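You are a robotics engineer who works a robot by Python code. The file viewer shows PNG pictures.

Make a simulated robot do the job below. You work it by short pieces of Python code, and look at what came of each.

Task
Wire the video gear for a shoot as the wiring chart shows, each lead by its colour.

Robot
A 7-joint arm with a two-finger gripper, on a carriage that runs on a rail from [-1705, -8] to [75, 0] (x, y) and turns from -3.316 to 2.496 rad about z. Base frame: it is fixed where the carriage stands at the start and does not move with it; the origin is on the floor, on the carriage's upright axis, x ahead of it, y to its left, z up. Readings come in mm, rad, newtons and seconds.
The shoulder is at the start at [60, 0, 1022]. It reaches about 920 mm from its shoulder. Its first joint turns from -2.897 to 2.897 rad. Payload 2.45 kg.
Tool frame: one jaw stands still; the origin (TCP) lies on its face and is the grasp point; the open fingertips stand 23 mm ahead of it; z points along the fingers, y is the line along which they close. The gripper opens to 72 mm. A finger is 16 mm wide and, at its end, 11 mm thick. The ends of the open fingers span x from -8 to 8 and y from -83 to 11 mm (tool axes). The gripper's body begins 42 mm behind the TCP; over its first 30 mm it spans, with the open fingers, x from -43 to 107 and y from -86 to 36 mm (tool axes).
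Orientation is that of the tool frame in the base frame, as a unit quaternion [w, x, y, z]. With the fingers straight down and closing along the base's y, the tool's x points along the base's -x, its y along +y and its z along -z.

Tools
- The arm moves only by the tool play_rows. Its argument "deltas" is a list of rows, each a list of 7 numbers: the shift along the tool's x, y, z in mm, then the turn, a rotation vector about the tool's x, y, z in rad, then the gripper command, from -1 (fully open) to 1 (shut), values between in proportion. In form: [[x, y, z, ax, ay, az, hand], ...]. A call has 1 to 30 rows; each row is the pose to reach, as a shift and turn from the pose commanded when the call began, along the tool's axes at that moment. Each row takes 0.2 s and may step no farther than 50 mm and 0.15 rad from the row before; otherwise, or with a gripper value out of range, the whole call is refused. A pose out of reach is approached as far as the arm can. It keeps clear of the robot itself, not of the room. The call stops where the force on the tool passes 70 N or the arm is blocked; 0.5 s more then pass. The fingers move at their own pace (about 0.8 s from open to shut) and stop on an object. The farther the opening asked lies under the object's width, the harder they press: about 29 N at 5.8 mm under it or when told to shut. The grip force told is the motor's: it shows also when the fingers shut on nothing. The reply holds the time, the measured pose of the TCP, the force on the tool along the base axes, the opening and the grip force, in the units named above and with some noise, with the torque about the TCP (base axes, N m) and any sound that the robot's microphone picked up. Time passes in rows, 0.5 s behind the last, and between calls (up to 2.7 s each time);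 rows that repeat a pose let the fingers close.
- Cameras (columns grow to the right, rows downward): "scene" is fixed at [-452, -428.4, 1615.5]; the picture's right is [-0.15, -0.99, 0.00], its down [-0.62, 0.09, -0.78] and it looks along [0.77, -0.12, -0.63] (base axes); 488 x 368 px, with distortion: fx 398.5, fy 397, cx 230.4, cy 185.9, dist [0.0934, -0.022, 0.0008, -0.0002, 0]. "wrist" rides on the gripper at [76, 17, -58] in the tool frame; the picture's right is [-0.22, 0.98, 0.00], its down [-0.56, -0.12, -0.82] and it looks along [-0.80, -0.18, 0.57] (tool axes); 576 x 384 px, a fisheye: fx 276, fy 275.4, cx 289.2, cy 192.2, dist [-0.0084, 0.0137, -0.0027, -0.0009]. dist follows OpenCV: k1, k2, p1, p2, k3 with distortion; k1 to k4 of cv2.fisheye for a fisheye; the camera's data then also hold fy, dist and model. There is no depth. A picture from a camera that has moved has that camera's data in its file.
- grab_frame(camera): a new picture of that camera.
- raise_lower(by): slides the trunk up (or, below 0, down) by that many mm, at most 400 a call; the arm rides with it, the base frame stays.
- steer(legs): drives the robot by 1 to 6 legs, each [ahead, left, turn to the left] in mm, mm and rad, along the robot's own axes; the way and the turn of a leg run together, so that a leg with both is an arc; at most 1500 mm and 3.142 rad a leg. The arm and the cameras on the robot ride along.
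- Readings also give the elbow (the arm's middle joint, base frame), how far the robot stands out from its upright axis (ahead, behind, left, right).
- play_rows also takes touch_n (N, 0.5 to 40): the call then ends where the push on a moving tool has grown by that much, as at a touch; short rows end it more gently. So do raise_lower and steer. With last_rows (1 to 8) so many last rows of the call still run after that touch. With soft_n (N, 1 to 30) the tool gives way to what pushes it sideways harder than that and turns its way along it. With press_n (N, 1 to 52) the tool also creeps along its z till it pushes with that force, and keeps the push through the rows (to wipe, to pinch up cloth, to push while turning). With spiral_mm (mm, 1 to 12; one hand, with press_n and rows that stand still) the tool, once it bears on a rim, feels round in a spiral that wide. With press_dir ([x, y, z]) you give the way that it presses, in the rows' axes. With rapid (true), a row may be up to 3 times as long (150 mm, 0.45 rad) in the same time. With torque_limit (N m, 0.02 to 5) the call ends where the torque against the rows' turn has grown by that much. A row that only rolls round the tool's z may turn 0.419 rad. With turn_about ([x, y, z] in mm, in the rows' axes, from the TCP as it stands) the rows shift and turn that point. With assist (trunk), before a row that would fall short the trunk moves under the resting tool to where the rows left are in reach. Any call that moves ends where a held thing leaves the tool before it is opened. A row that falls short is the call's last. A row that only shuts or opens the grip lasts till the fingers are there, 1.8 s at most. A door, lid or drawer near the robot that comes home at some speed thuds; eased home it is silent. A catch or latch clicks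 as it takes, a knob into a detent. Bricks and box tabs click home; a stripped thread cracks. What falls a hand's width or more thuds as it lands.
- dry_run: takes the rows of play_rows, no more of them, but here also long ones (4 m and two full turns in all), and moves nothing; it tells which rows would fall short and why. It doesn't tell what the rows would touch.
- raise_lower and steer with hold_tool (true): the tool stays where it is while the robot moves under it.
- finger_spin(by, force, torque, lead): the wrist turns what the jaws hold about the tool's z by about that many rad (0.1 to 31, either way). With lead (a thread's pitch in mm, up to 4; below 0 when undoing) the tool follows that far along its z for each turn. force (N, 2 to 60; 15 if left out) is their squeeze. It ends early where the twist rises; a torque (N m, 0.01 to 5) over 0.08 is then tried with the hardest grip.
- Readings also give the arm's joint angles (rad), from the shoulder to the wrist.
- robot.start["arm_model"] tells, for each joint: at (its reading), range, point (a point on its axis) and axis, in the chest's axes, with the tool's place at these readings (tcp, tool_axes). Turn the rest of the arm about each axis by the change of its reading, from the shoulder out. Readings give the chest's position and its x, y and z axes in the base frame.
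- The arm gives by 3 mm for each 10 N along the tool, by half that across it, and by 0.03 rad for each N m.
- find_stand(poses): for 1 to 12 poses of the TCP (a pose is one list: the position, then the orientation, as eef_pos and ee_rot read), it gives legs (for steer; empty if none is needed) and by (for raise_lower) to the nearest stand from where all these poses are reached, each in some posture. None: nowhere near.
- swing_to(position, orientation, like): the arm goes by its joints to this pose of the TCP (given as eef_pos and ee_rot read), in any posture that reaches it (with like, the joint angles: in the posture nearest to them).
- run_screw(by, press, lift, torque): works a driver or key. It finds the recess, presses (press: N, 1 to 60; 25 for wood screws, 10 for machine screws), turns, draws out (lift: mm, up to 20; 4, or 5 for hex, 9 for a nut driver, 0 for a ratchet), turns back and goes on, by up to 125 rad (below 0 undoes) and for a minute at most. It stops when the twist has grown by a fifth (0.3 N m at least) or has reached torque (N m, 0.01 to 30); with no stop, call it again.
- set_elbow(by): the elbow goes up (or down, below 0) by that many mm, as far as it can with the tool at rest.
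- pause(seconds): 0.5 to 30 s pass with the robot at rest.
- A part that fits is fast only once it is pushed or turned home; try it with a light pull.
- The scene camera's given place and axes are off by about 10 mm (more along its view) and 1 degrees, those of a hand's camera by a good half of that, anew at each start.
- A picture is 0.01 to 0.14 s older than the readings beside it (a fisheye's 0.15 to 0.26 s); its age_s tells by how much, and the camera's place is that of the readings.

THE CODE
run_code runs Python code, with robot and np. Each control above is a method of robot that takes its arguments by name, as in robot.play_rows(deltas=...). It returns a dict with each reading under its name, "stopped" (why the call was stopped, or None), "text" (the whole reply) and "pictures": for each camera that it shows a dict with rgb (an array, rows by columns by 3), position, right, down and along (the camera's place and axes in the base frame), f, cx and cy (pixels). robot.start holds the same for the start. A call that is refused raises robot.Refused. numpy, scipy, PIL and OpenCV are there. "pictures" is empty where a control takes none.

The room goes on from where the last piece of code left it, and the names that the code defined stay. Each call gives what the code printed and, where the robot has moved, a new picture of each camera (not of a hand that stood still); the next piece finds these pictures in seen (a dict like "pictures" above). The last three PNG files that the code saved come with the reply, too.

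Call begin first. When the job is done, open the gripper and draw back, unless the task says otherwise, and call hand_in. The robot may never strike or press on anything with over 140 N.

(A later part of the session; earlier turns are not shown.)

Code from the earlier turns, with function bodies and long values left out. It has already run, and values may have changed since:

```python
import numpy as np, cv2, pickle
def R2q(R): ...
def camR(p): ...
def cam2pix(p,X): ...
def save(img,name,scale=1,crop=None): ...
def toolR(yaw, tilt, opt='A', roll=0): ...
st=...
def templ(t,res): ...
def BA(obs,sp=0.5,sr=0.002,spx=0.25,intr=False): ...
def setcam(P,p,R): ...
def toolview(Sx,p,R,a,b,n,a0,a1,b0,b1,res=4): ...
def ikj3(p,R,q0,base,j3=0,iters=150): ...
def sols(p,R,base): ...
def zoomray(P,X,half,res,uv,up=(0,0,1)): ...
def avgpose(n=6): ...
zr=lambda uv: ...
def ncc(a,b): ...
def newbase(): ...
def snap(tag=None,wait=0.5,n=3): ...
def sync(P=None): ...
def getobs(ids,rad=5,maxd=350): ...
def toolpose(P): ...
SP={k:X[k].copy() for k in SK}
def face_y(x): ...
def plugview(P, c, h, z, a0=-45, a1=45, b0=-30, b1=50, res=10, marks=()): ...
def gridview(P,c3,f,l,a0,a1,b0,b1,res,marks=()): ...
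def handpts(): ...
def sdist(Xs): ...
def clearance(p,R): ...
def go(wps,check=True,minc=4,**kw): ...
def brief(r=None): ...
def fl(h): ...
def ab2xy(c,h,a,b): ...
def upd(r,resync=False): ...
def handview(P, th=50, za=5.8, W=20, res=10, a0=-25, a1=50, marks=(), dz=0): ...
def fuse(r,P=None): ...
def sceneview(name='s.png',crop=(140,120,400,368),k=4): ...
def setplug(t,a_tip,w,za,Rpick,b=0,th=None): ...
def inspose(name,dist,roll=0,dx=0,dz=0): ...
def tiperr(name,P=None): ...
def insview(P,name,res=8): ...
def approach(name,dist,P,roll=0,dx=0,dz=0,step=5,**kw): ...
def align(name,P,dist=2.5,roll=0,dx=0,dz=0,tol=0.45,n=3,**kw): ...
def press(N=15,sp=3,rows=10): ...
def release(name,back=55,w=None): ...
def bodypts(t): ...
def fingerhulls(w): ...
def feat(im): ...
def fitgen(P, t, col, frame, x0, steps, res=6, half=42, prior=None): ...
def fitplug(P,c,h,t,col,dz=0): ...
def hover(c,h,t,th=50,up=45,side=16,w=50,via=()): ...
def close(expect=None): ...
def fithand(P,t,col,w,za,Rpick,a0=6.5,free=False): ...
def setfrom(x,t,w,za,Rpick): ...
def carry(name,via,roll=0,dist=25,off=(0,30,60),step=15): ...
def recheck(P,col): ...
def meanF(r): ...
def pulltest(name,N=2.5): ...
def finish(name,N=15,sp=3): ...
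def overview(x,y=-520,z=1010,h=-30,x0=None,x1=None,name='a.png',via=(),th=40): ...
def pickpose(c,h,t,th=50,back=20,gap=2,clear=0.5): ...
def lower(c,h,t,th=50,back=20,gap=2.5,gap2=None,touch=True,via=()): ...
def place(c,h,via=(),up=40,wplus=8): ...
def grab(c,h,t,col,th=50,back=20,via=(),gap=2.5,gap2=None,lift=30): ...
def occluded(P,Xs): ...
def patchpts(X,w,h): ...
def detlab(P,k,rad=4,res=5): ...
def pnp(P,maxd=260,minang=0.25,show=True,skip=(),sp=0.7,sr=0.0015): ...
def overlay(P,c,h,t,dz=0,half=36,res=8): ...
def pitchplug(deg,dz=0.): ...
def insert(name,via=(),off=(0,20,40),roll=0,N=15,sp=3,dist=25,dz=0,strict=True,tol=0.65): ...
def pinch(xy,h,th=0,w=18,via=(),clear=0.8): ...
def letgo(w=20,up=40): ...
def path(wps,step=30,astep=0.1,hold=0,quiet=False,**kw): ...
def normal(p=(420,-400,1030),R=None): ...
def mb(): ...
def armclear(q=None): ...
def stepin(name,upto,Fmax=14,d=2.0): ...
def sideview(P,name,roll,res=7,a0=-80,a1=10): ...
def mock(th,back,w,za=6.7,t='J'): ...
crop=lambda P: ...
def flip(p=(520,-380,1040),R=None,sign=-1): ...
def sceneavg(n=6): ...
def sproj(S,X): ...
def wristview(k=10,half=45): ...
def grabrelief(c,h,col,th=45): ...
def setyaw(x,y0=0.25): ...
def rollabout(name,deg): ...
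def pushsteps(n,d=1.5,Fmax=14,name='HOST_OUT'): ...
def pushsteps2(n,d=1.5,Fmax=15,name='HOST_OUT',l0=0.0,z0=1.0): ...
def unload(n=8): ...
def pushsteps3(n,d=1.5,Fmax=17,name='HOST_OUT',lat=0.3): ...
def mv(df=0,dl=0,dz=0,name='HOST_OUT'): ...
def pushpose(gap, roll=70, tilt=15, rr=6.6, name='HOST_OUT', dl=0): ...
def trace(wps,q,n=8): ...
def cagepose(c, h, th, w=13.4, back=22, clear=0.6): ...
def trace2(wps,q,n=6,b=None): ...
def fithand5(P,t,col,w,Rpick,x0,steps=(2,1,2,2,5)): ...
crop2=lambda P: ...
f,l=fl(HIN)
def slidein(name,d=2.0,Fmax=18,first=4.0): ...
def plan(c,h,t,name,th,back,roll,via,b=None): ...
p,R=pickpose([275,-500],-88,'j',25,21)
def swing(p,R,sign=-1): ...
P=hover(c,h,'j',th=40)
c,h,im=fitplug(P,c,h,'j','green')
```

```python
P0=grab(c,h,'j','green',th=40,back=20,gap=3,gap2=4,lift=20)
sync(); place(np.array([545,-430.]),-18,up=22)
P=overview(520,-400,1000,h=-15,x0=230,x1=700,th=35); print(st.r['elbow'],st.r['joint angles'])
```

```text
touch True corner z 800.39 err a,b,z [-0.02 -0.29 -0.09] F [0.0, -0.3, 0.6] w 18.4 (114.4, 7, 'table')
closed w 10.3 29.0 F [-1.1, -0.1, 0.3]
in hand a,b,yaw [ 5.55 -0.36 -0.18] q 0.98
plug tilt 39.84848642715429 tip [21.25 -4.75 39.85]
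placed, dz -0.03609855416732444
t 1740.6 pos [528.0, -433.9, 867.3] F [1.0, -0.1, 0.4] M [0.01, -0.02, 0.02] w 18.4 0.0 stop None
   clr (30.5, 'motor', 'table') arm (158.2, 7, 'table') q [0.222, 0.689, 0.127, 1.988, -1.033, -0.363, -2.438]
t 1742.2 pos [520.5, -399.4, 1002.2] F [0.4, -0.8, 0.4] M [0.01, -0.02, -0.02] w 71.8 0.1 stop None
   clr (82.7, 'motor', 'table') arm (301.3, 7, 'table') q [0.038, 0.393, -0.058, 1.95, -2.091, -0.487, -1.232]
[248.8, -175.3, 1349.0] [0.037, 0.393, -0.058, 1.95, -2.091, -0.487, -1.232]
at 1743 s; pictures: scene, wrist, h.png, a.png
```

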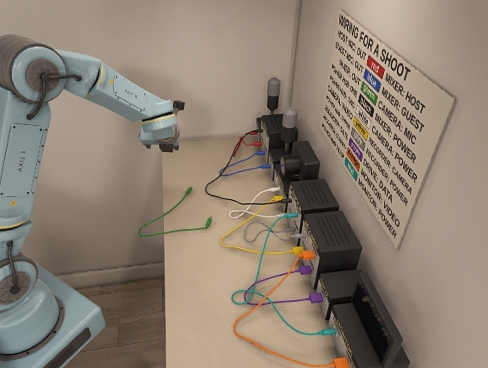

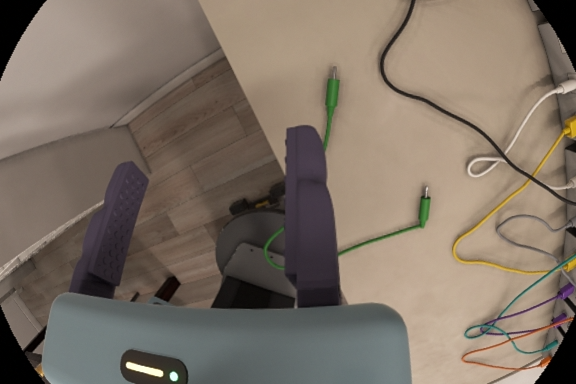

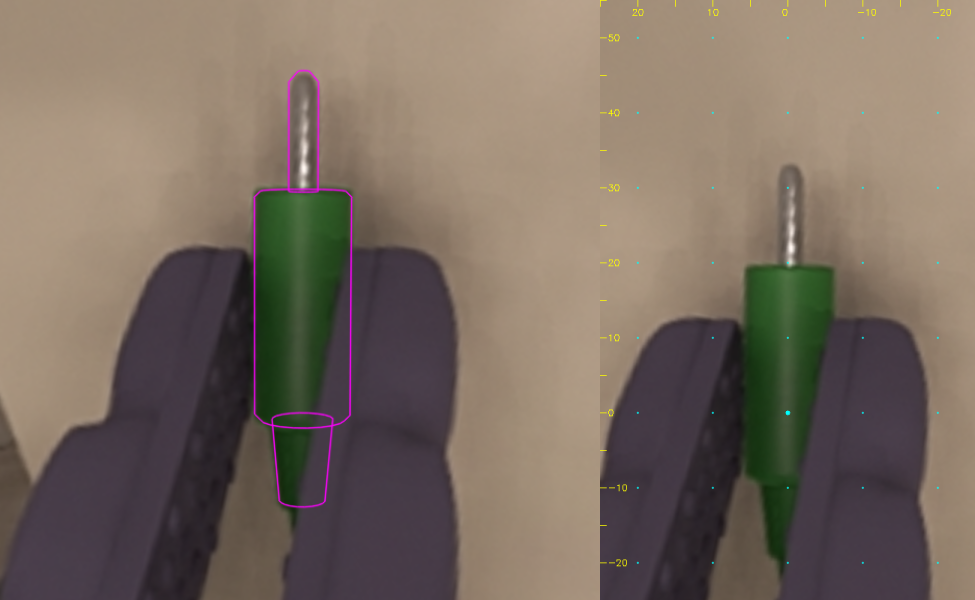

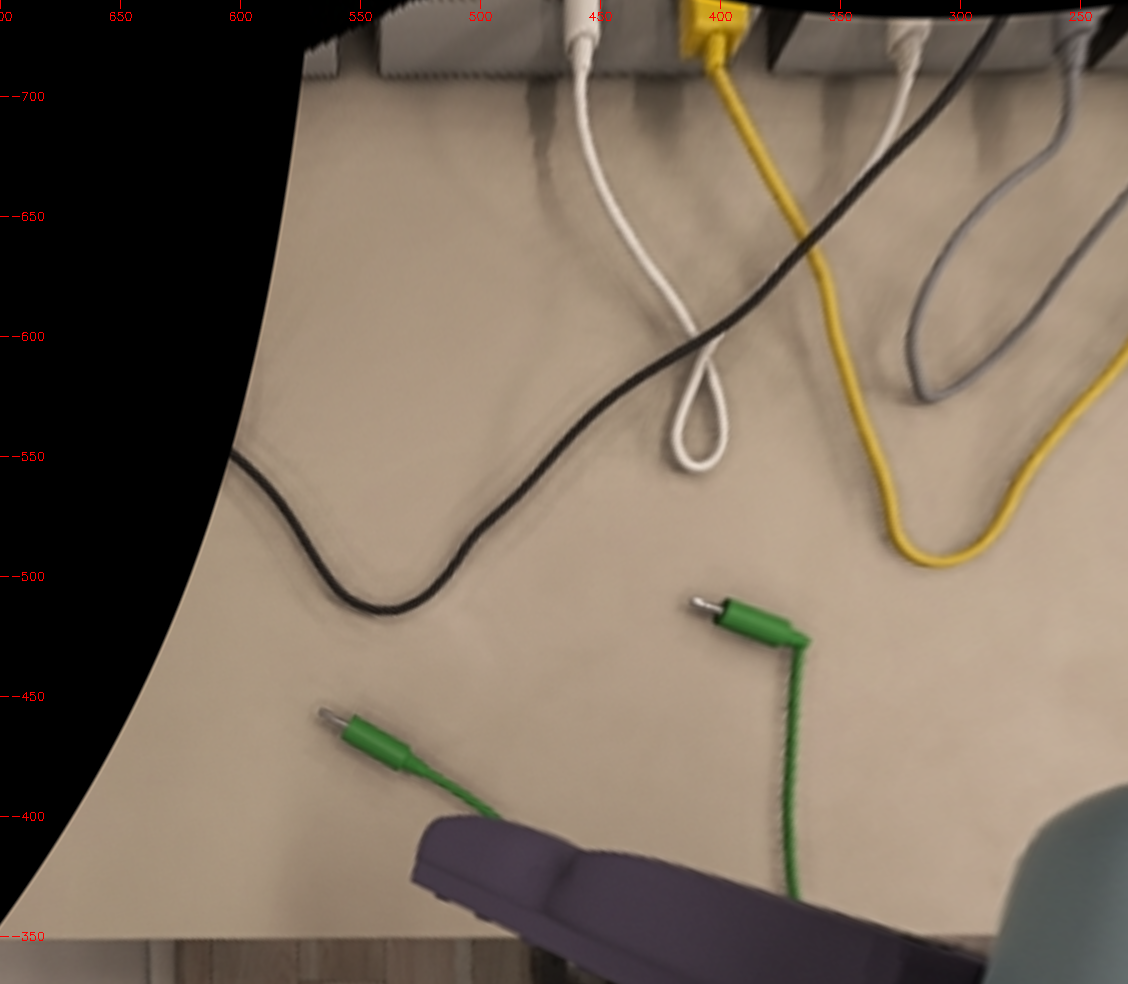

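```python
c=np.array([386,-481.]);h=-18
P=hover(c,h,'j',th=54); c,h,im=fitplug(P,c,h,'j','green'); save(cv2.resize(im,(500,500)),'a.png'); print(st.r['elbow'])
P0=grab(c,h,'j','green',th=54,back=22,gap=3,gap2=4); print(st.r['joint angles'],st.r['elbow'])
for roll in (0,10,20,30): print(roll,clearance(*inspose('CAM_MIC',-15,roll)))
```

```text
t 1746.0 pos [359.2, -498.1, 864.5] F [0.5, -0.5, -0.1] M [0.01, -0.02, -0.01] w 49.5 0.1 stop None
   clr (56.6, 'motor', 'table') arm (123.3, 7, 'table') q [0.696, 0.719, 0.15, 2.131, -1.019, -0.846, -2.618]
fit green [ 386.71 -480.71  -20.97] q 0.96
[159.5, -334.5, 1268.5]
touch True corner z 799.55 err a,b,z [ 0.02  0.09 -0.97] F [0.7, 0.2, 0.8] w 18.5 (77.6, 7, 'table')
closed w 10.4 28.5 F [-0.1, -0.3, 0.1]
in hand a,b,yaw [ 8.47 -0.18  0.54] q 0.98
plug tilt 54.06289855580221 tip [17.92 -5.14 48.88]
[0.625, 0.728, 0.093, 2.204, -0.824, -0.906, -2.714] [180.9, -334.9, 1264.4]
0 (14.1, 'camera', 'lens')
10 (13.6, 'camera', 'lens')
20 (13.5, 'camera', 'lens')
30 (13.4, 'camera', 'lens')
at 1757 s; pictures: scene, wrist, a.png, h.png
```

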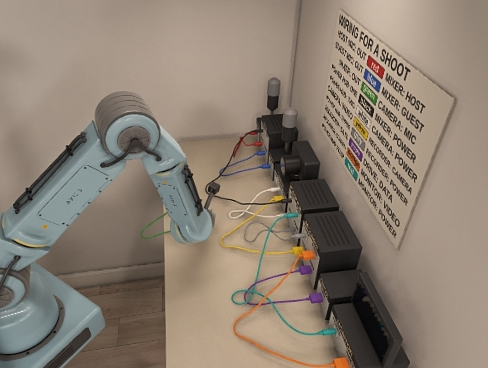

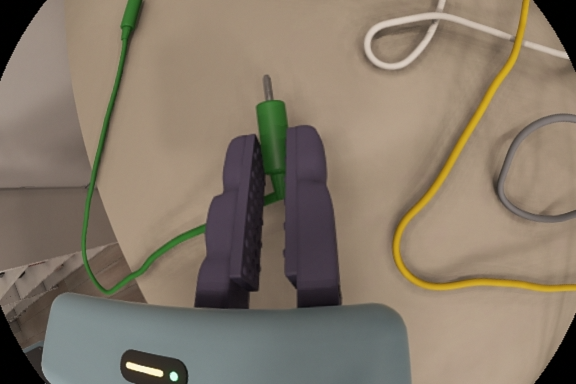

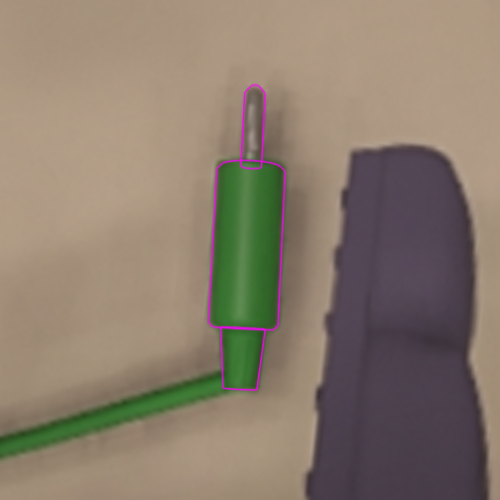

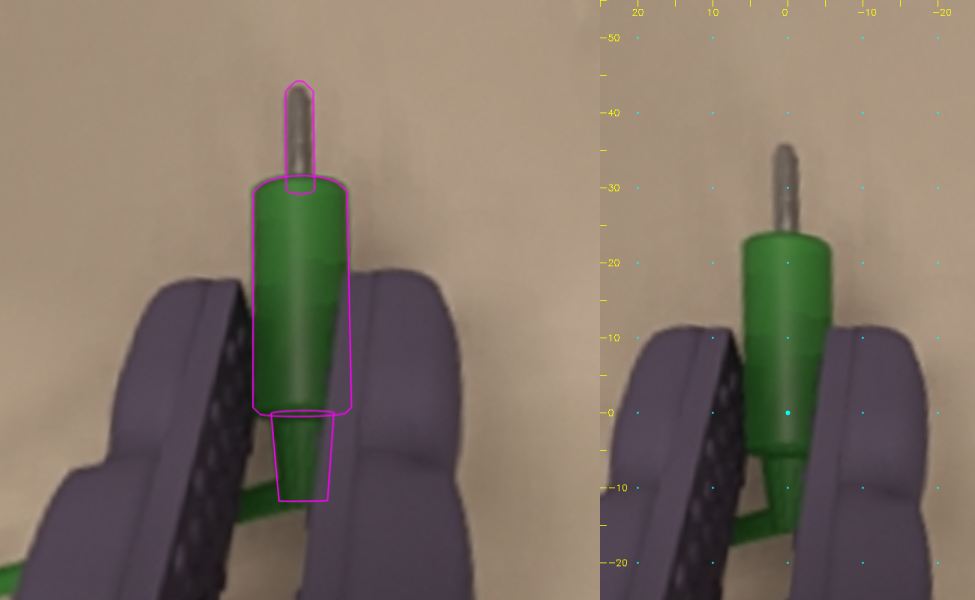

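```python
sync(); go([(st.p+[0,-5,50],st.R),(np.array([440,-560,915.]),toolR(-57,38,'B'))],step=8); print(st.r['elbow'])
RL=0; P=carry('CAM_MIC',[],roll=RL,dist=25,off=(0,20,25),step=7)
x2,im=recheck(P,'green'); print(st.r['joint angles'],st.r['elbow'])
P=align('CAM_MIC',P,dist=2.5,roll=RL,n=3,tol=0.5)
save(insview(P,'CAM_MIC',7),'a.png'); sceneview(crop=(130,100,330,280),k=5)
```

```text
t 1762.8 pos [441.2, -560.4, 915.3] F [0.4, 0.2, -0.9] M [-0.01, 0.0, 0.04] w 10.4 28.4 stop None
   clr (48.3, 'motor', 'table') arm (209.2, 7, 'table') q [0.274, 0.637, 0.01, 1.845, -0.719, 0.003, -2.443]
[259.5, -272.7, 1289.5]
t 1768.4 pos [510.3, -637.8, 855.3] F [0.5, 0.0, -0.1] M [0.03, -0.02, -0.01] w 10.4 28.6 stop None
   clr (43.7, 'motor', 'table') arm (111.1, 7, 'table') q [-0.356, 1.161, -0.841, 1.464, -0.164, 0.059, -1.997]
pnp 3 shift [-0.64  0.56 -0.22] [ 0.    0.05 -0.  ] res px 0.07
tip err (array([-26.09,  -0.89,   1.48]), array([0.08, 0.33]))
in hand a,b,yaw [ 8.5  -0.36  0.83] q 0.99
[-0.356, 1.159, -0.841, 1.464, -0.164, 0.059, -1.997] [458.2, -212.3, 1124.6]
align [-1.93 -0.21 -0.1 ] [-0.05 -0.24]
at 1771 s; pictures: scene, wrist, a.png, s.png
```

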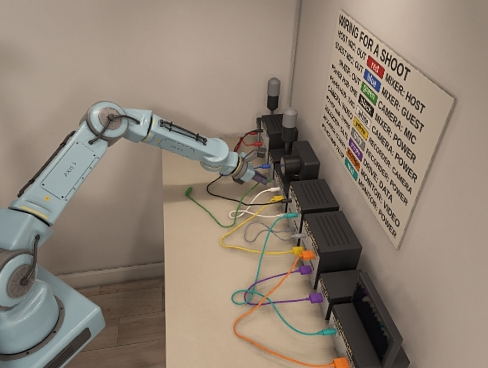

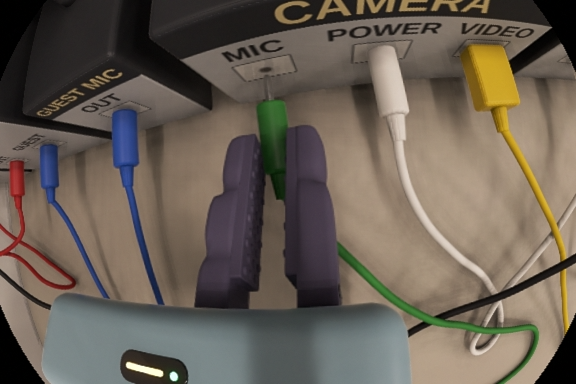

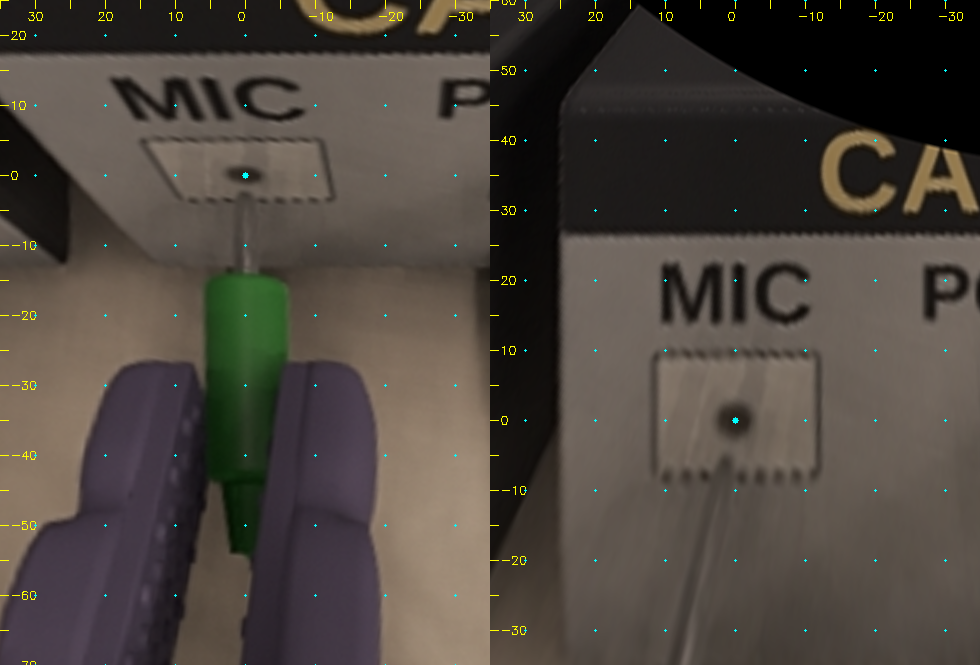

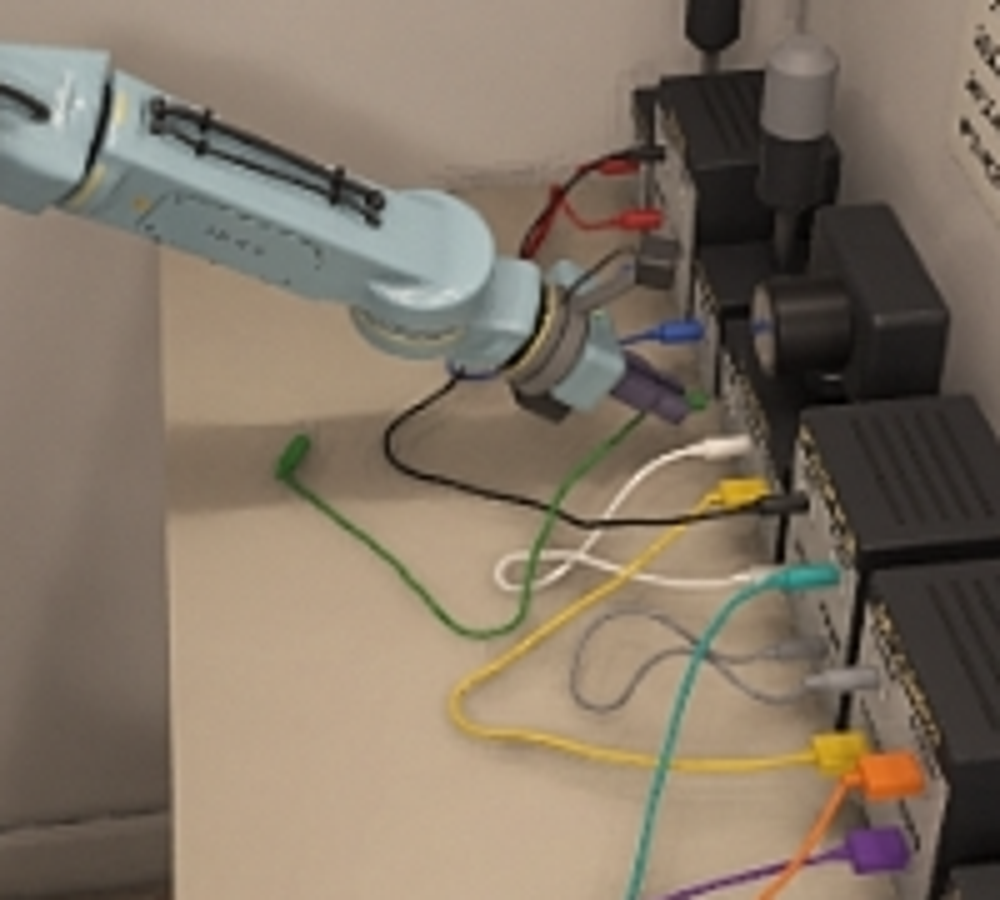

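```python
ok=finish('CAM_MIC',15,3); P=pnp(snap(),show=False); save(insview(P,'CAM_MIC',6),'a.png'); print(ok)
```

```text
t 1789.1 pos [510.4, -677.5, 853.7] F [1.9, 7.4, 1.4] M [0.07, -0.04, 0.12] w 10.4 29.4 stop None
   > mean force: [0.63, 6.95, 0.36]
   > the tool went since the first touch: [-0.8, -6.5, -0.8]
depth (array([15.16,  0.47, -0.15]), array([ 2.12, -0.14]))
NOT RELEASED
False
at 1790 s; pictures: scene, wrist, a.png
```

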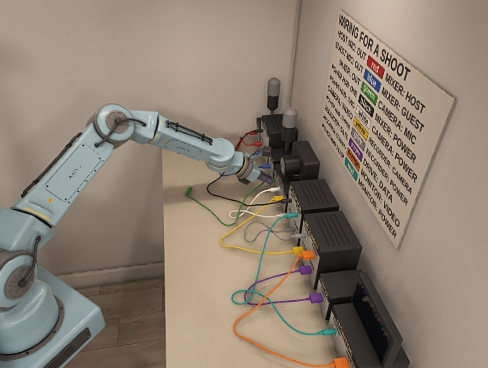

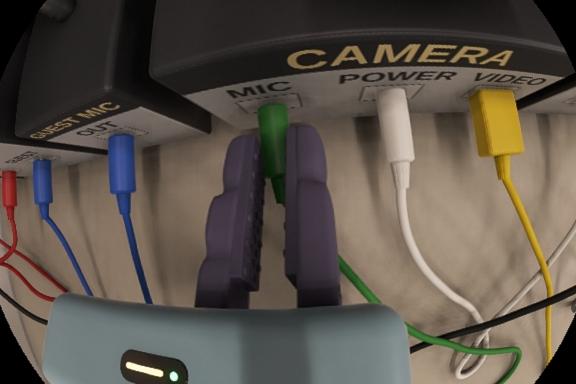

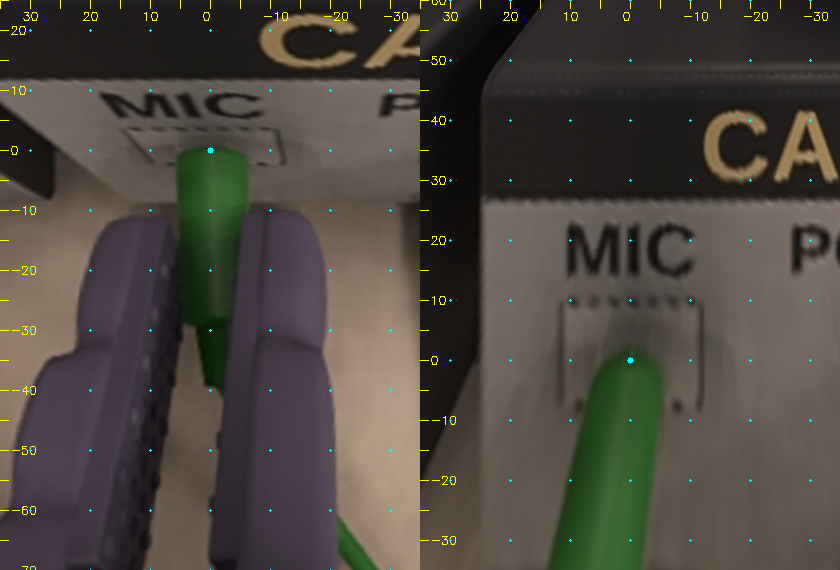

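```python
print(recheck(P,'green')[0])
r=mv(0,0,0,'CAM_MIC')
for i in range(7):
    F=meanF(r); r=mv(1.0,float(np.clip(0.15*(F@l),-0.5,0.5)),float(np.clip(0.15*F[2],-0.5,0.5)),'CAM_MIC')
    if 'heard' in r['text'] or np.linalg.norm(meanF(r))>17: break
P=pnp(snap(),show=False); print(recheck(P,'green')[0],clearance(*fuse(st.r))); save(insview(P,'CAM_MIC',6),'a.png')
```

```text
in hand a,b,yaw [ 7.15 -0.53  0.21] q 0.98
[ 7.15 -0.53  0.21]
[15.65  0.28  0.58] [ 1.99 -0.14] cmd [15.16  0.47 -0.15] F [8.22 2.71 1.66] j4 1.307 1119.9 987.9 (112.6, 7, 'table')
[15.79 -0.09  0.14] [ 1.79 -0.05] cmd [16.16  0.87  0.1 ] F [9.06 1.12 1.38] j4 1.311 1117.0 987.9 (112.0, 7, 'table')
[16.25  0.39 -1.03] [ 1.97 -0.22] cmd [17.16  1.04  0.31] F [ 9.46  1.35 -0.16] j4 1.307 1118.3 987.9 (111.3, 7, 'table')
t 1792.7 pos [509.6, -679.2, 853.2] F [1.4, 9.9, 0.5] M [0.15, -0.01, 0.09] w 10.4 29.1 stop None
   > mean force: [1.3, 9.47, -0.16]
   > heard: snap
in hand a,b,yaw [ 7.15 -0.54  0.23] q 0.98
[ 7.15 -0.54  0.23] (11.4, 'camera', 'lens')
at 1793 s; pictures: scene, wrist, a.png
```

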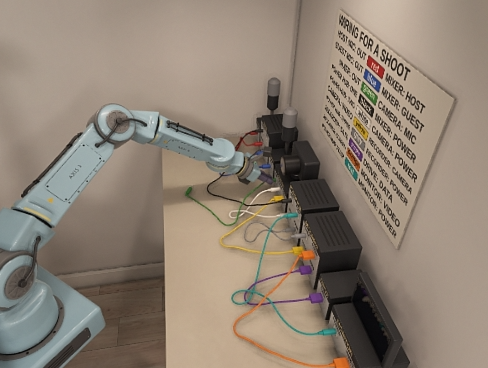

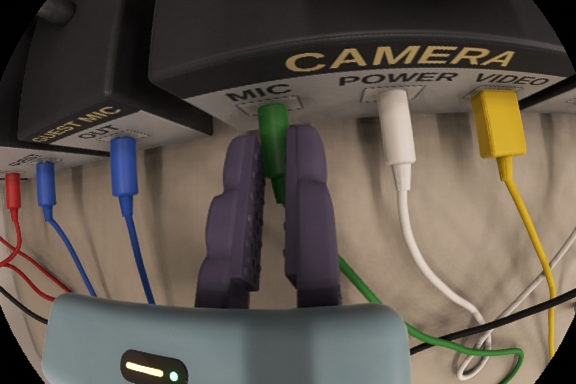

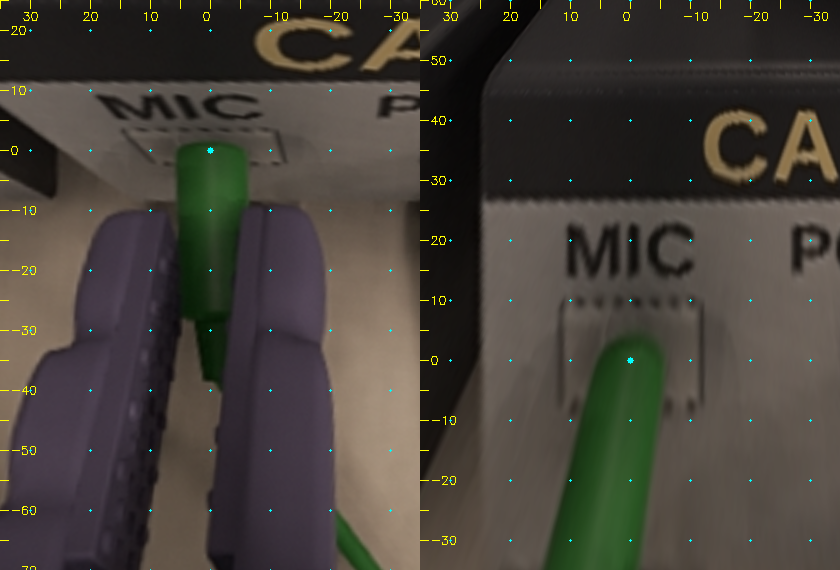

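```python
r=mv(-1.5,0,0,'CAM_MIC')
if pulltest('CAM_MIC'):
    release('CAM_MIC'); P=pnp(snap(),show=False); v=insview(P,'CAM_MIC',5)
    sync(); go([(st.p+[0,70,70],st.R)],step=12,quiet=True)
    flip((480,-400,1030),toolR(-20,40,'B'),-1)
    c=np.array([543,-430.]);h=-28; c,h,im=fitplug(snap(),c,h,'j','green')
    P=hover(c,h,'j',th=52); c,h,im=fitplug(P,c,h,'j','green'); save(np.hstack([v,cv2.resize(im,(v.shape[0],v.shape[0]))]),'a.png'); print(st.r['elbow'])
```

```text
[17.09 -0.63  0.03] [ 1.85 -0.13] cmd [15.66  1.04  0.31] F [ 7.32  1.46 -0.24] j4 1.307 1118.3 987.9 (112.1, 7, 'table')
pull 4.4 N depth 17.1 -> 16.0
t 1805.4 pos [502.5, -633.1, 900.7] F [0.3, 0.0, -0.1] M [-0.02, -0.04, 0.02] w 20.4 0.1 stop None
   clr (21.6, 'camera', 'lens') arm (158.4, 7, 'table') q [-0.342, 1.047, -0.812, 1.504, -0.297, 0.079, -1.997]
like [ 0.15  0.28  0.    2.06 -1.92 -0.45 -1.4 ]
t 1814.3 pos [479.6, -399.6, 1030.9] F [-1.0, -0.2, 0.2] M [-0.01, -0.04, 0.04] w 20.4 0.2 stop None
[0.147, 0.278, -0.009, 2.061, -1.916, -0.449, -1.403] [210.5, -156.2, 1368.7]
fit green [ 544.86 -430.78  -26.72] q 0.95
t 1817.4 pos [516.6, -444.0, 866.9] F [0.5, 0.1, 0.0] M [0.01, 0.0, -0.01] w 50.2 0.1 stop None
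   clr (59.2, 'motor', 'table') arm (130.5, 7, 'table') q [0.061, 0.705, -0.108, 2.098, -0.447, -0.747, -2.627]
fit green [ 544.16 -431.21  -26.79] q 0.98
[315.7, -253.9, 1270.2]
at 1818 s; pictures: scene, wrist, a.png
```

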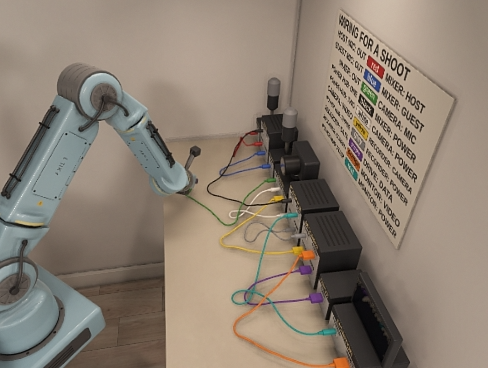

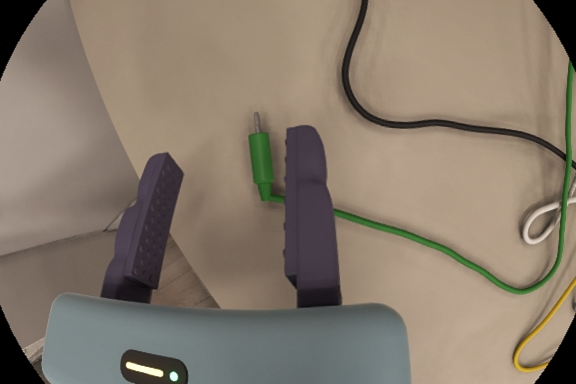

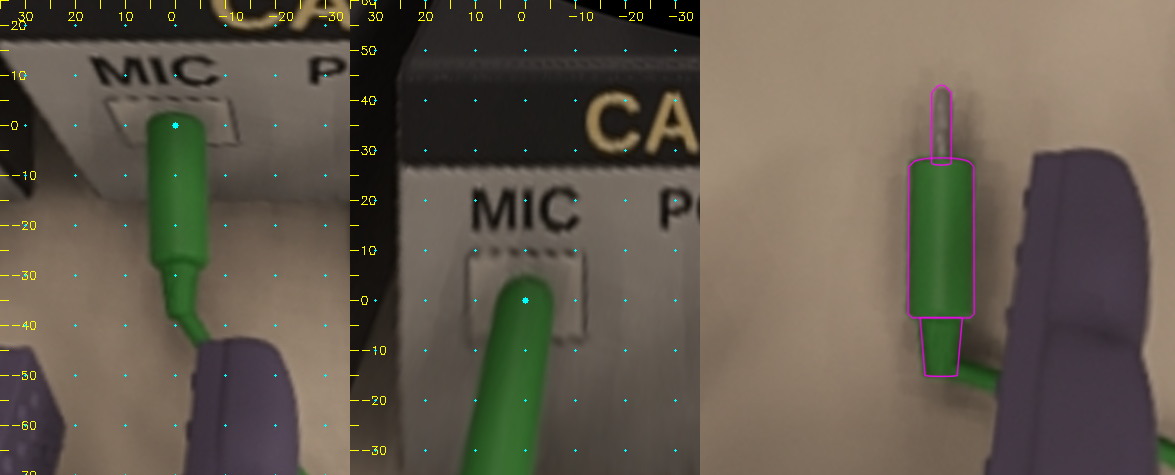

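```python
P0=grab(c,h,'j','green',th=52,back=21,gap=3,gap2=4); print(st.r['joint angles'],st.r['elbow'])
sync(); go([(st.p+[0,0,60],st.R),(np.array([600,-510,950.]),toolR(-50,46,'B'))],step=10); print(st.r['elbow'])
RL=27; print(clearance(*inspose('MIX_OUT',-16,RL)))
P=carry('MIX_OUT',[],roll=RL,dist=22,off=(-5,25,20),step=8)
x2,im=recheck(P,'green'); print(st.r['joint angles'],st.r['elbow'])
P=align('MIX_OUT',P,dist=3,roll=RL,n=3,tol=0.5)
save(np.hstack([insview(P,'MIX_OUT',6),sideview(P,'MIX_OUT',RL,res=6,a0=-85,a1=10)]),'a.png')
```

```text
touch True corner z 799.81 err a,b,z [-0.1  -0.09 -0.62] F [0.1, 0.4, 1.0] w 18.5 (83.7, 7, 'table')
closed w 10.0 28.9 F [0.5, -0.2, 0.2]
in hand a,b,yaw [ 7.73 -0.25 -0.24] q 0.99
plug tilt 51.75024179007741 tip [18.49 -4.7  47.24]
[-0.005, 0.737, -0.155, 2.126, -0.372, -0.813, -2.627] [336.6, -246.6, 1258.9]
t 1833.2 pos [599.0, -510.9, 950.1] F [-0.3, -0.4, 0.1] M [-0.01, 0.0, 0.03] w 9.8 28.9 stop None
   clr (53.5, 'motor', 'table') arm (226.8, 7, 'table') q [-0.115, 0.695, -0.176, 1.66, -0.527, -0.005, -2.459]
[346.2, -214.8, 1277.7]
(32.6, 'camera', 'mic2')
t 1839.0 pos [661.2, -641.3, 905.8] F [0.0, -0.1, -0.3] M [0.01, -0.02, 0.02] w 9.8 29.0 stop None
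   clr (70.6, 'camera', 'mic2') arm (156.1, 7, 'table') q [-0.269, 1.169, -0.653, 1.037, -0.042, 0.204, -1.895]
pnp 4 shift [-0.56  0.24  0.03] [ 0.07  0.05 -0.03] res px 0.13
tip err (array([-22.89,  -0.75,   0.11]), array([0.03, 0.19]))
in hand a,b,yaw [ 7.9  -0.35 -0.64] q 0.98
[-0.271, 1.169, -0.653, 1.038, -0.042, 0.202, -1.895] [446.5, -238.2, 1116.1]
align [-2.92  1.15 -0.13] [ 0.06 -0.35]
align [-3.28  0.64  0.55] [0.02 0.16]
align [-2.86 -0.14 -0.32] [-0.    0.22]
at 1845 s; pictures: scene, wrist, h.png, a.png
```

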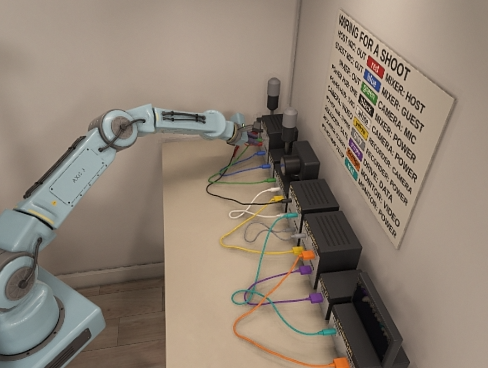

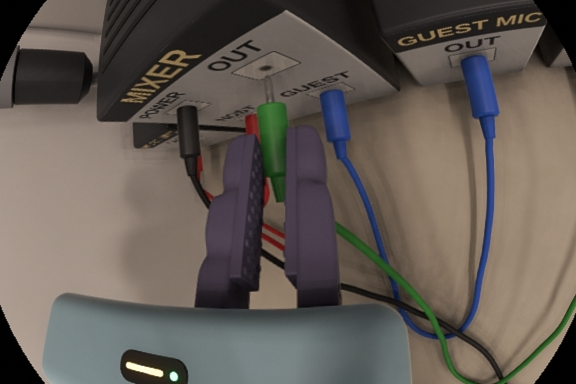

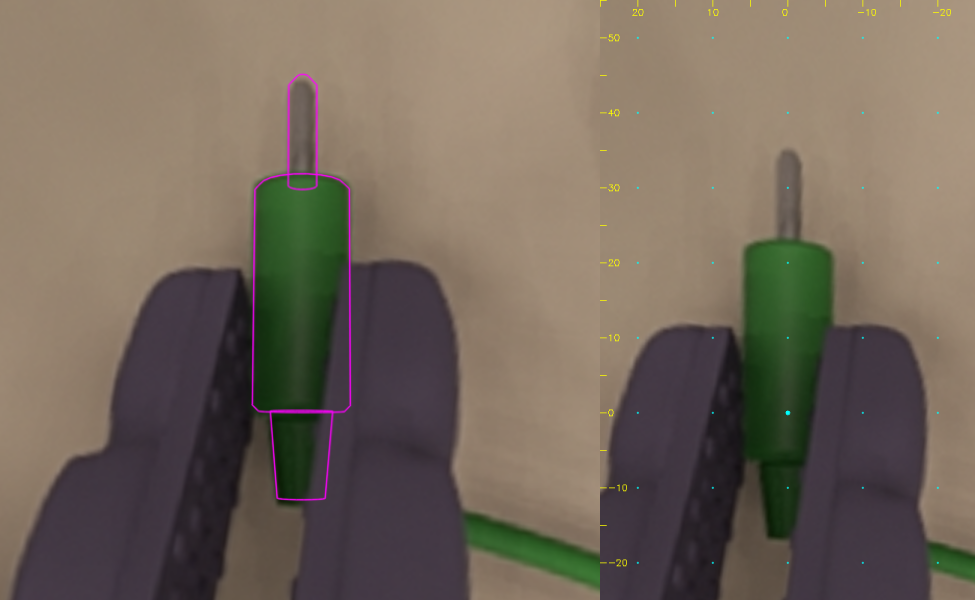

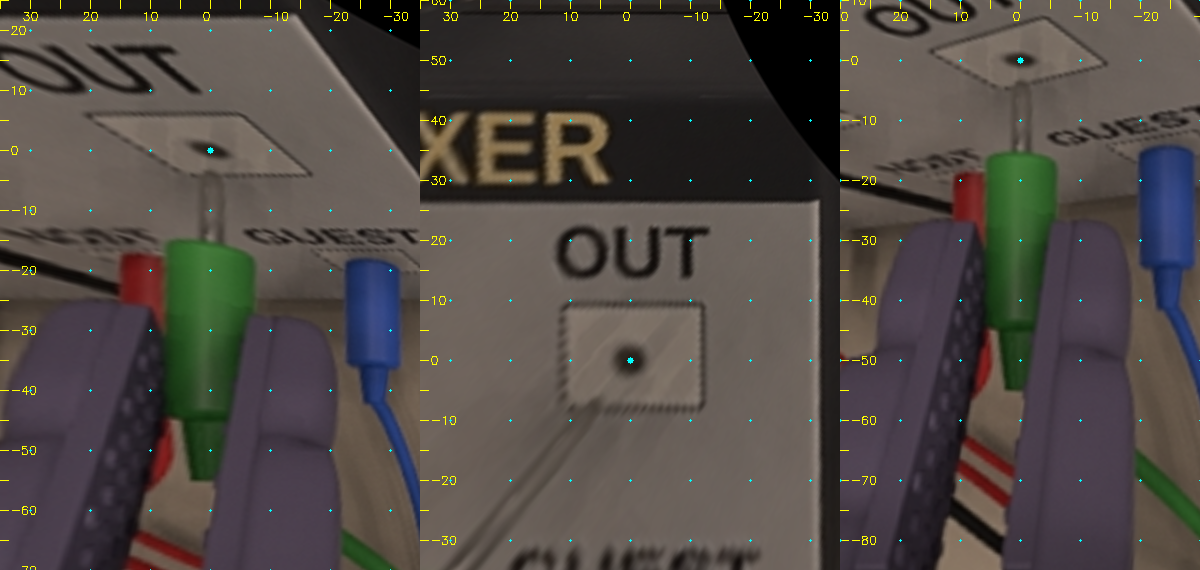

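```python
def slidein2(name,d=1.5,Fmax=17,first=4.0,rim=3.5):
    F=np.zeros(3)
    for i in range(24):
        e,a=tiperr(name); Fa=-F@f
        if e[0]<rim and Fa>first: print('meets the rim?'); break
        dl=float(np.clip(0.15*(F@l),-0.5,0.5)) if abs(F@l)>0.7 else 0; dz=float(np.clip(0.15*F[2],-0.5,0.5)) if abs(F[2])>0.7 else 0
        r=mv(d,dl,dz,name); F=meanF(r)
        if 'heard' in r['text']: return True
        if np.linalg.norm(F)>Fmax or r['joint angles'][3]<0.25: break
    return False
ok=slidein2('MIX_OUT')
P=pnp(snap(),show=False); save(np.hstack([insview(P,'MIX_OUT',6),sideview(P,'MIX_OUT',RL,res=6,a0=-85,a1=10)]),'a.png'); print(ok,recheck(P,'green')[0])
```

```text
[-0.66 -0.18  0.33] [-0.01  0.2 ] cmd [-1.5 -0.   0. ] F [0.09 0.11 0.07] j4 0.932 1103.9 984.5 (155.3, 7, 'table')
[ 0.61 -1.1   1.  ] [-0.06  0.28] cmd [ 0. -0.  0.] F [ 0.14 -0.03 -0.53] j4 0.927 1103.1 984.5 (155.8, 7, 'table')
[ 1.74 -0.81  1.37] [-0.01  0.31] cmd [ 1.5 -0.   0. ] F [ 0.19  0.01 -0.29] j4 0.92 1098.7 984.5 (155.2, 7, 'mixer')
[ 3.96 -0.83  0.59] [-0.09  0.25] cmd [ 3. -0.  0.] F [ 0.35 -0.92  0.35] j4 0.908 1099.1 984.5 (153.0, 7, 'mixer')
[ 5.07 -1.46  0.96] [-0.04  0.17] cmd [ 4.5  -0.14  0.  ] F [ 1.33 -0.13 -0.33] j4 0.902 1099.9 984.5 (151.9, 7, 'mixer')
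[ 5.1  -0.05  2.02] [0.06 0.18] cmd [ 6.   -0.14  0.  ] F [ 3.39  0.28 -0.83] j4 0.895 1098.9 984.5 (151.8, 7, 'mixer')
[ 8.46 -0.57  1.25] [0.04 0.18] cmd [ 7.5  -0.14 -0.12] F [ 2.7   0.74 -0.85] j4 0.883 1095.4 984.5 (149.1, 7, 'mixer')
[ 9.69 -0.75  0.66] [0.03 0.28] cmd [ 9.   -0.03 -0.25] F [ 3.89 -0.06  0.78] j4 0.878 1093.8 984.5 (147.9, 7, 'mixer')
[10.12 -0.66  1.07] [0.05 0.2 ] cmd [10.5  -0.03 -0.14] F [ 5.87 -0.09  0.98] j4 0.874 1094.3 984.5 (147.6, 7, 'mixer')
[10.48 -0.69  0.6 ] [0.18 0.18] cmd [12.   -0.03  0.01] F [ 7.5  -0.65  0.94] j4 0.869 1096.2 984.5 (146.7, 7, 'mixer')
[11.69 -1.36  0.7 ] [0.15 0.13] cmd [13.5  -0.03  0.15] F [ 9.05 -1.07  1.19] j4 0.864 1094.2 984.5 (145.6, 7, 'mixer')
[13.65 -0.88  1.49] [0.02 0.03] cmd [15.   -0.19  0.33] F [ 9.2  -1.95 -0.6 ] j4 0.846 1092.6 984.5 (143.9, 7, 'mixer')
[13.94 -1.01  0.43] [0.05 0.01] cmd [16.5  -0.48  0.33] F [ 8.93 -1.4  -0.83] j4 0.845 1091.4 984.5 (143.2, 7, 'mixer')
[15.69 -0.8   0.67] [ 0.12 -0.05] cmd [18.   -0.69  0.21] F [ 8.86 -1.27 -0.75] j4 0.833 1089.3 984.5 (141.7, 7, 'mixer')
t 1860.1 pos [661.5, -677.3, 905.4] F [-1.7, 9.1, -0.1] M [0.13, 0.04, 0.07] w 10.4 28.6 stop None
   > mean force: [-1.32, 8.85, -0.75]
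   > heard: snap
in hand a,b,yaw [ 7.84 -0.21 -0.17] q 0.99
True [ 7.84 -0.21 -0.17]
at 1861 s; pictures: scene, wrist, a.png
```

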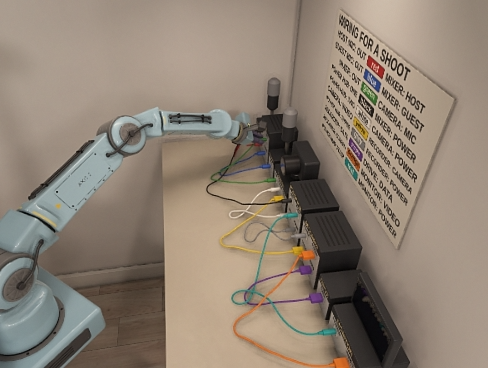

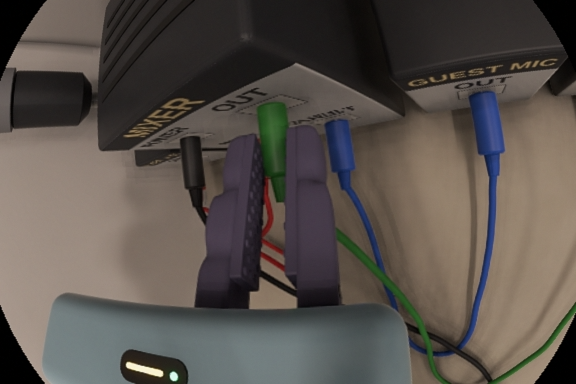

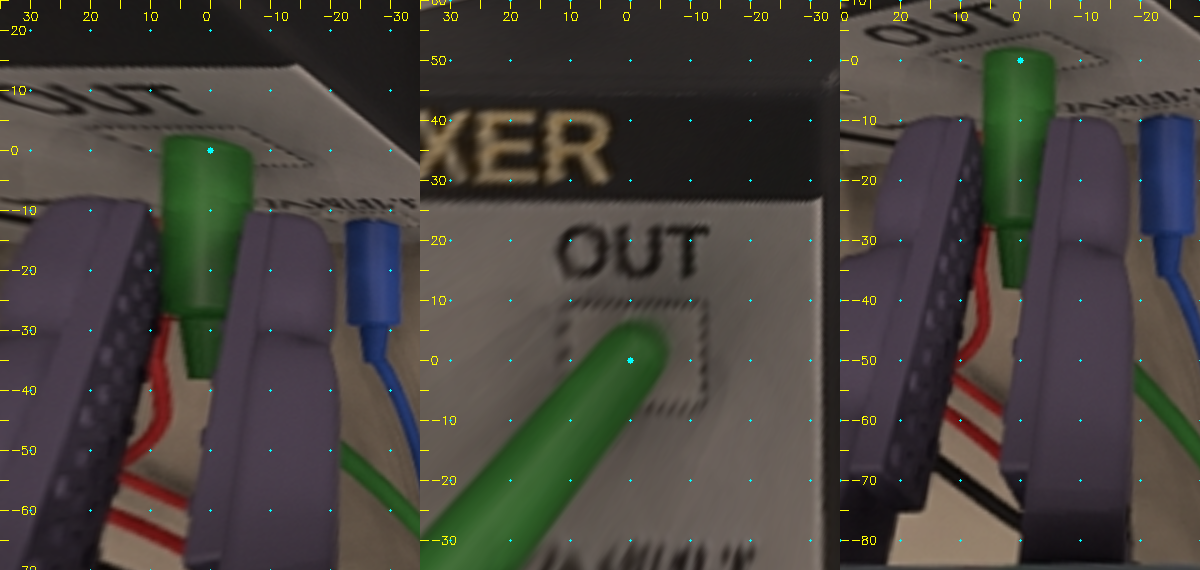

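```python
r=mv(-2.5,0,0,'MIX_OUT')
if pulltest('MIX_OUT'): release('MIX_OUT')
P=pnp(snap(),show=False); save(P['rgb'],'w.png',2); print(sorted(st.done),len(st.done)); print({k:np.round(v) for k,v in SP.items()})
```

```text
[15.19 -0.5   1.4 ] [0.23 0.3 ] cmd [15.5  -0.69  0.21] F [2.24 1.4  0.09] j4 0.841 1091.7 984.5 (142.6, 7, 'mixer')
pull 4.4 N depth 15.2 -> 15.0
t 1872.2 pos [641.3, -633.2, 949.8] F [0.8, 1.0, -0.3] M [0.0, 0.01, 0.03] w 20.3 0.0 stop None
   clr (41.7, 'camera', 'mic2') arm (199.4, 7, 'mic2') q [-0.276, 1.051, -0.635, 1.143, -0.035, 0.195, -1.955]
['CAM_MIC', 'CAM_POWER', 'CAM_VIDEO', 'DRIVE', 'GUEST_OUT', 'HOST_OUT', 'HUB_FOUR', 'HUB_ONE', 'HUB_THREE', 'HUB_TWO', 'MIX_GUEST', 'MIX_HOST', 'MIX_OUT', 'MIX_POWER', 'MON_POWER', 'MON_VIDEO', 'REC_CAMERA', 'REC_DATA', 'REC_POWER', 'REC_SCREEN'] 20
{'HOST_OUT': array([ 813., -710.,  839.]), 'MIX_POWER': array([ 733., -711.,  894.]), 'MIX_HOST': array([ 733., -711.,  839.]), 'MIX_OUT': array([ 673., -711.,  894.]), 'MIX_GUEST': array([ 673., -711.,  839.]), 'GUEST_OUT': array([ 593., -711.,  839.]), 'CAM_MIC': array([ 516., -712.,  839.]), 'CAM_POWER': array([ 468., -712.,  839.]), 'CAM_VIDEO': array([ 420., -712.,  839.]), 'HUB_ONE': array([ 348., -713.,  894.]), 'HUB_TWO': array([ 348., -713.,  839.]), 'HUB_FOUR': array([ 288., -713.,  894.]), 'HUB_THREE': array([ 288., -713.,  839.]), 'REC_POWER': array([ 210., -714.,  894.]), 'REC_CAMERA': array([ 210., -714.,  839.]), 'REC_SCREEN': array([ 146., -714.,  894.]), 'REC_DATA': array([ 146., -714.,  839.]), 'DRIVE': array([  63., -714.,  839.]), 'MON_POWER': array([ -22., -715.,  839.]), 'MON_VIDEO': array([ -92., -715.,  839.])}
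at 1873 s; pictures: scene, wrist, w.png
```

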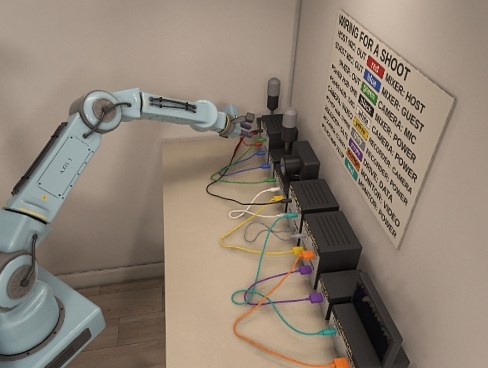

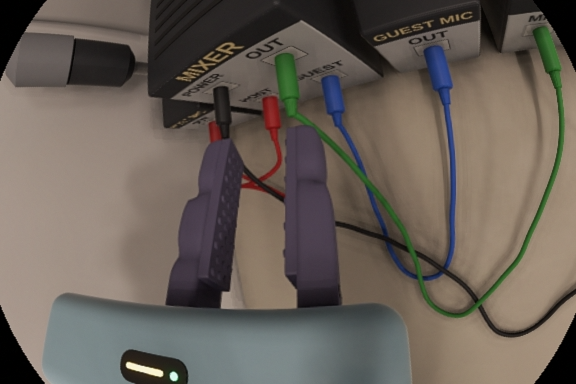

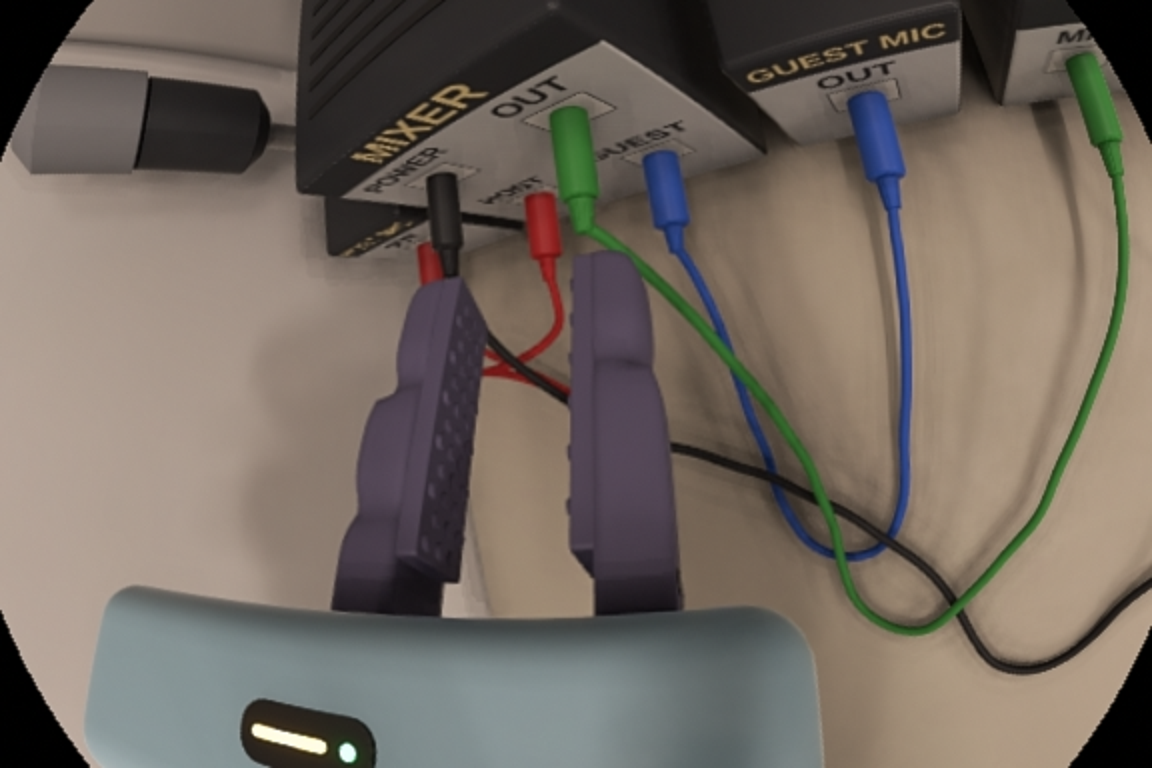

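```python
sync(); go([(st.p+[-20,50,50],st.R,72)],step=12,quiet=True)
views=[]
def look(x,y=-610,z=985,h=-90,th=50):
    sync(); go([([x,y,z],toolR(h,th,'B'),72)],step=20,quiet=True); P=pnp(snap(),show=False); views.append(P); print(x,st.r['joint angles'],st.r['elbow'],armclear()); return P
P=look(700,-620,960,-60,52)
for x in (560,420,280,140,0): look(x,h=-85 if x>100 else -90)
tiles=[]
for k in SP:
    best=None
    for P in views:
        Xs=np.array([SP[k]-f*a for a in (0,10,20,28,36)]); 
        uv=cam2pix(P,(Xs-P['position'])@camR(P)) if False else None
        d=np.linalg.norm(SP[k]-P['position']); g=gridview(P,SP[k],f,l,-45,22,-20,20,5)
        blk=(g.max(2)==0).mean(); oc=occluded(P,Xs)
        sc=d+1000*blk+300*oc
        if best is None or sc<best[0]: best=(sc,g)
    g=best[1].copy(); cv2.line(g,(0,int((22+27.5)*5)),(25,int((22+27.5)*5)),(255,0,0),2); cv2.putText(g,k,(30,g.shape[0]-8),0,0.55,(255,255,255),2); tiles.append(g)
save(np.vstack([np.hstack(tiles[i:i+7]+[np.zeros_like(tiles[0])]*(7-len(tiles[i:i+7]))) for i in (0,7,14)]),'a.png')
save(np.vstack([np.hstack([v['rgb'] for v in views[:3]]),np.hstack([v['rgb'] for v in views[3:]])]),'w.png')
```

```text
700 [-0.101, 1.051, -0.218, 0.909, -0.422, 0.403, -2.613] [403.3, -271.7, 1153.8] (183.6, 7, 'endwall')
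560 [-0.302, 0.874, -0.632, 1.344, -0.386, 0.412, -2.241] [403.9, -202.8, 1219.3] (226.2, 7, 'mic2')
420 [-0.229, 0.698, -0.682, 1.737, -0.412, 0.059, -2.185] [348.1, -202.7, 1275.0] (230.3, 7, 'lens')
280 [0.037, 0.557, -0.604, 1.967, -0.347, -0.197, -2.36] [270.3, -225.6, 1313.3] (240.4, 7, 'hub')
140 [0.475, 0.463, -0.412, 2.053, -0.649, -0.344, -2.272] [171.6, -245.4, 1331.5] (243.0, 7, 'rec')
0 [0.817, 0.483, -0.356, 2.011, -0.927, -0.468, -2.093] [104.4, -262.2, 1325.5] (248.2, 7, 'screen')
at 1892 s; pictures: scene, wrist, a.png, w.png
```

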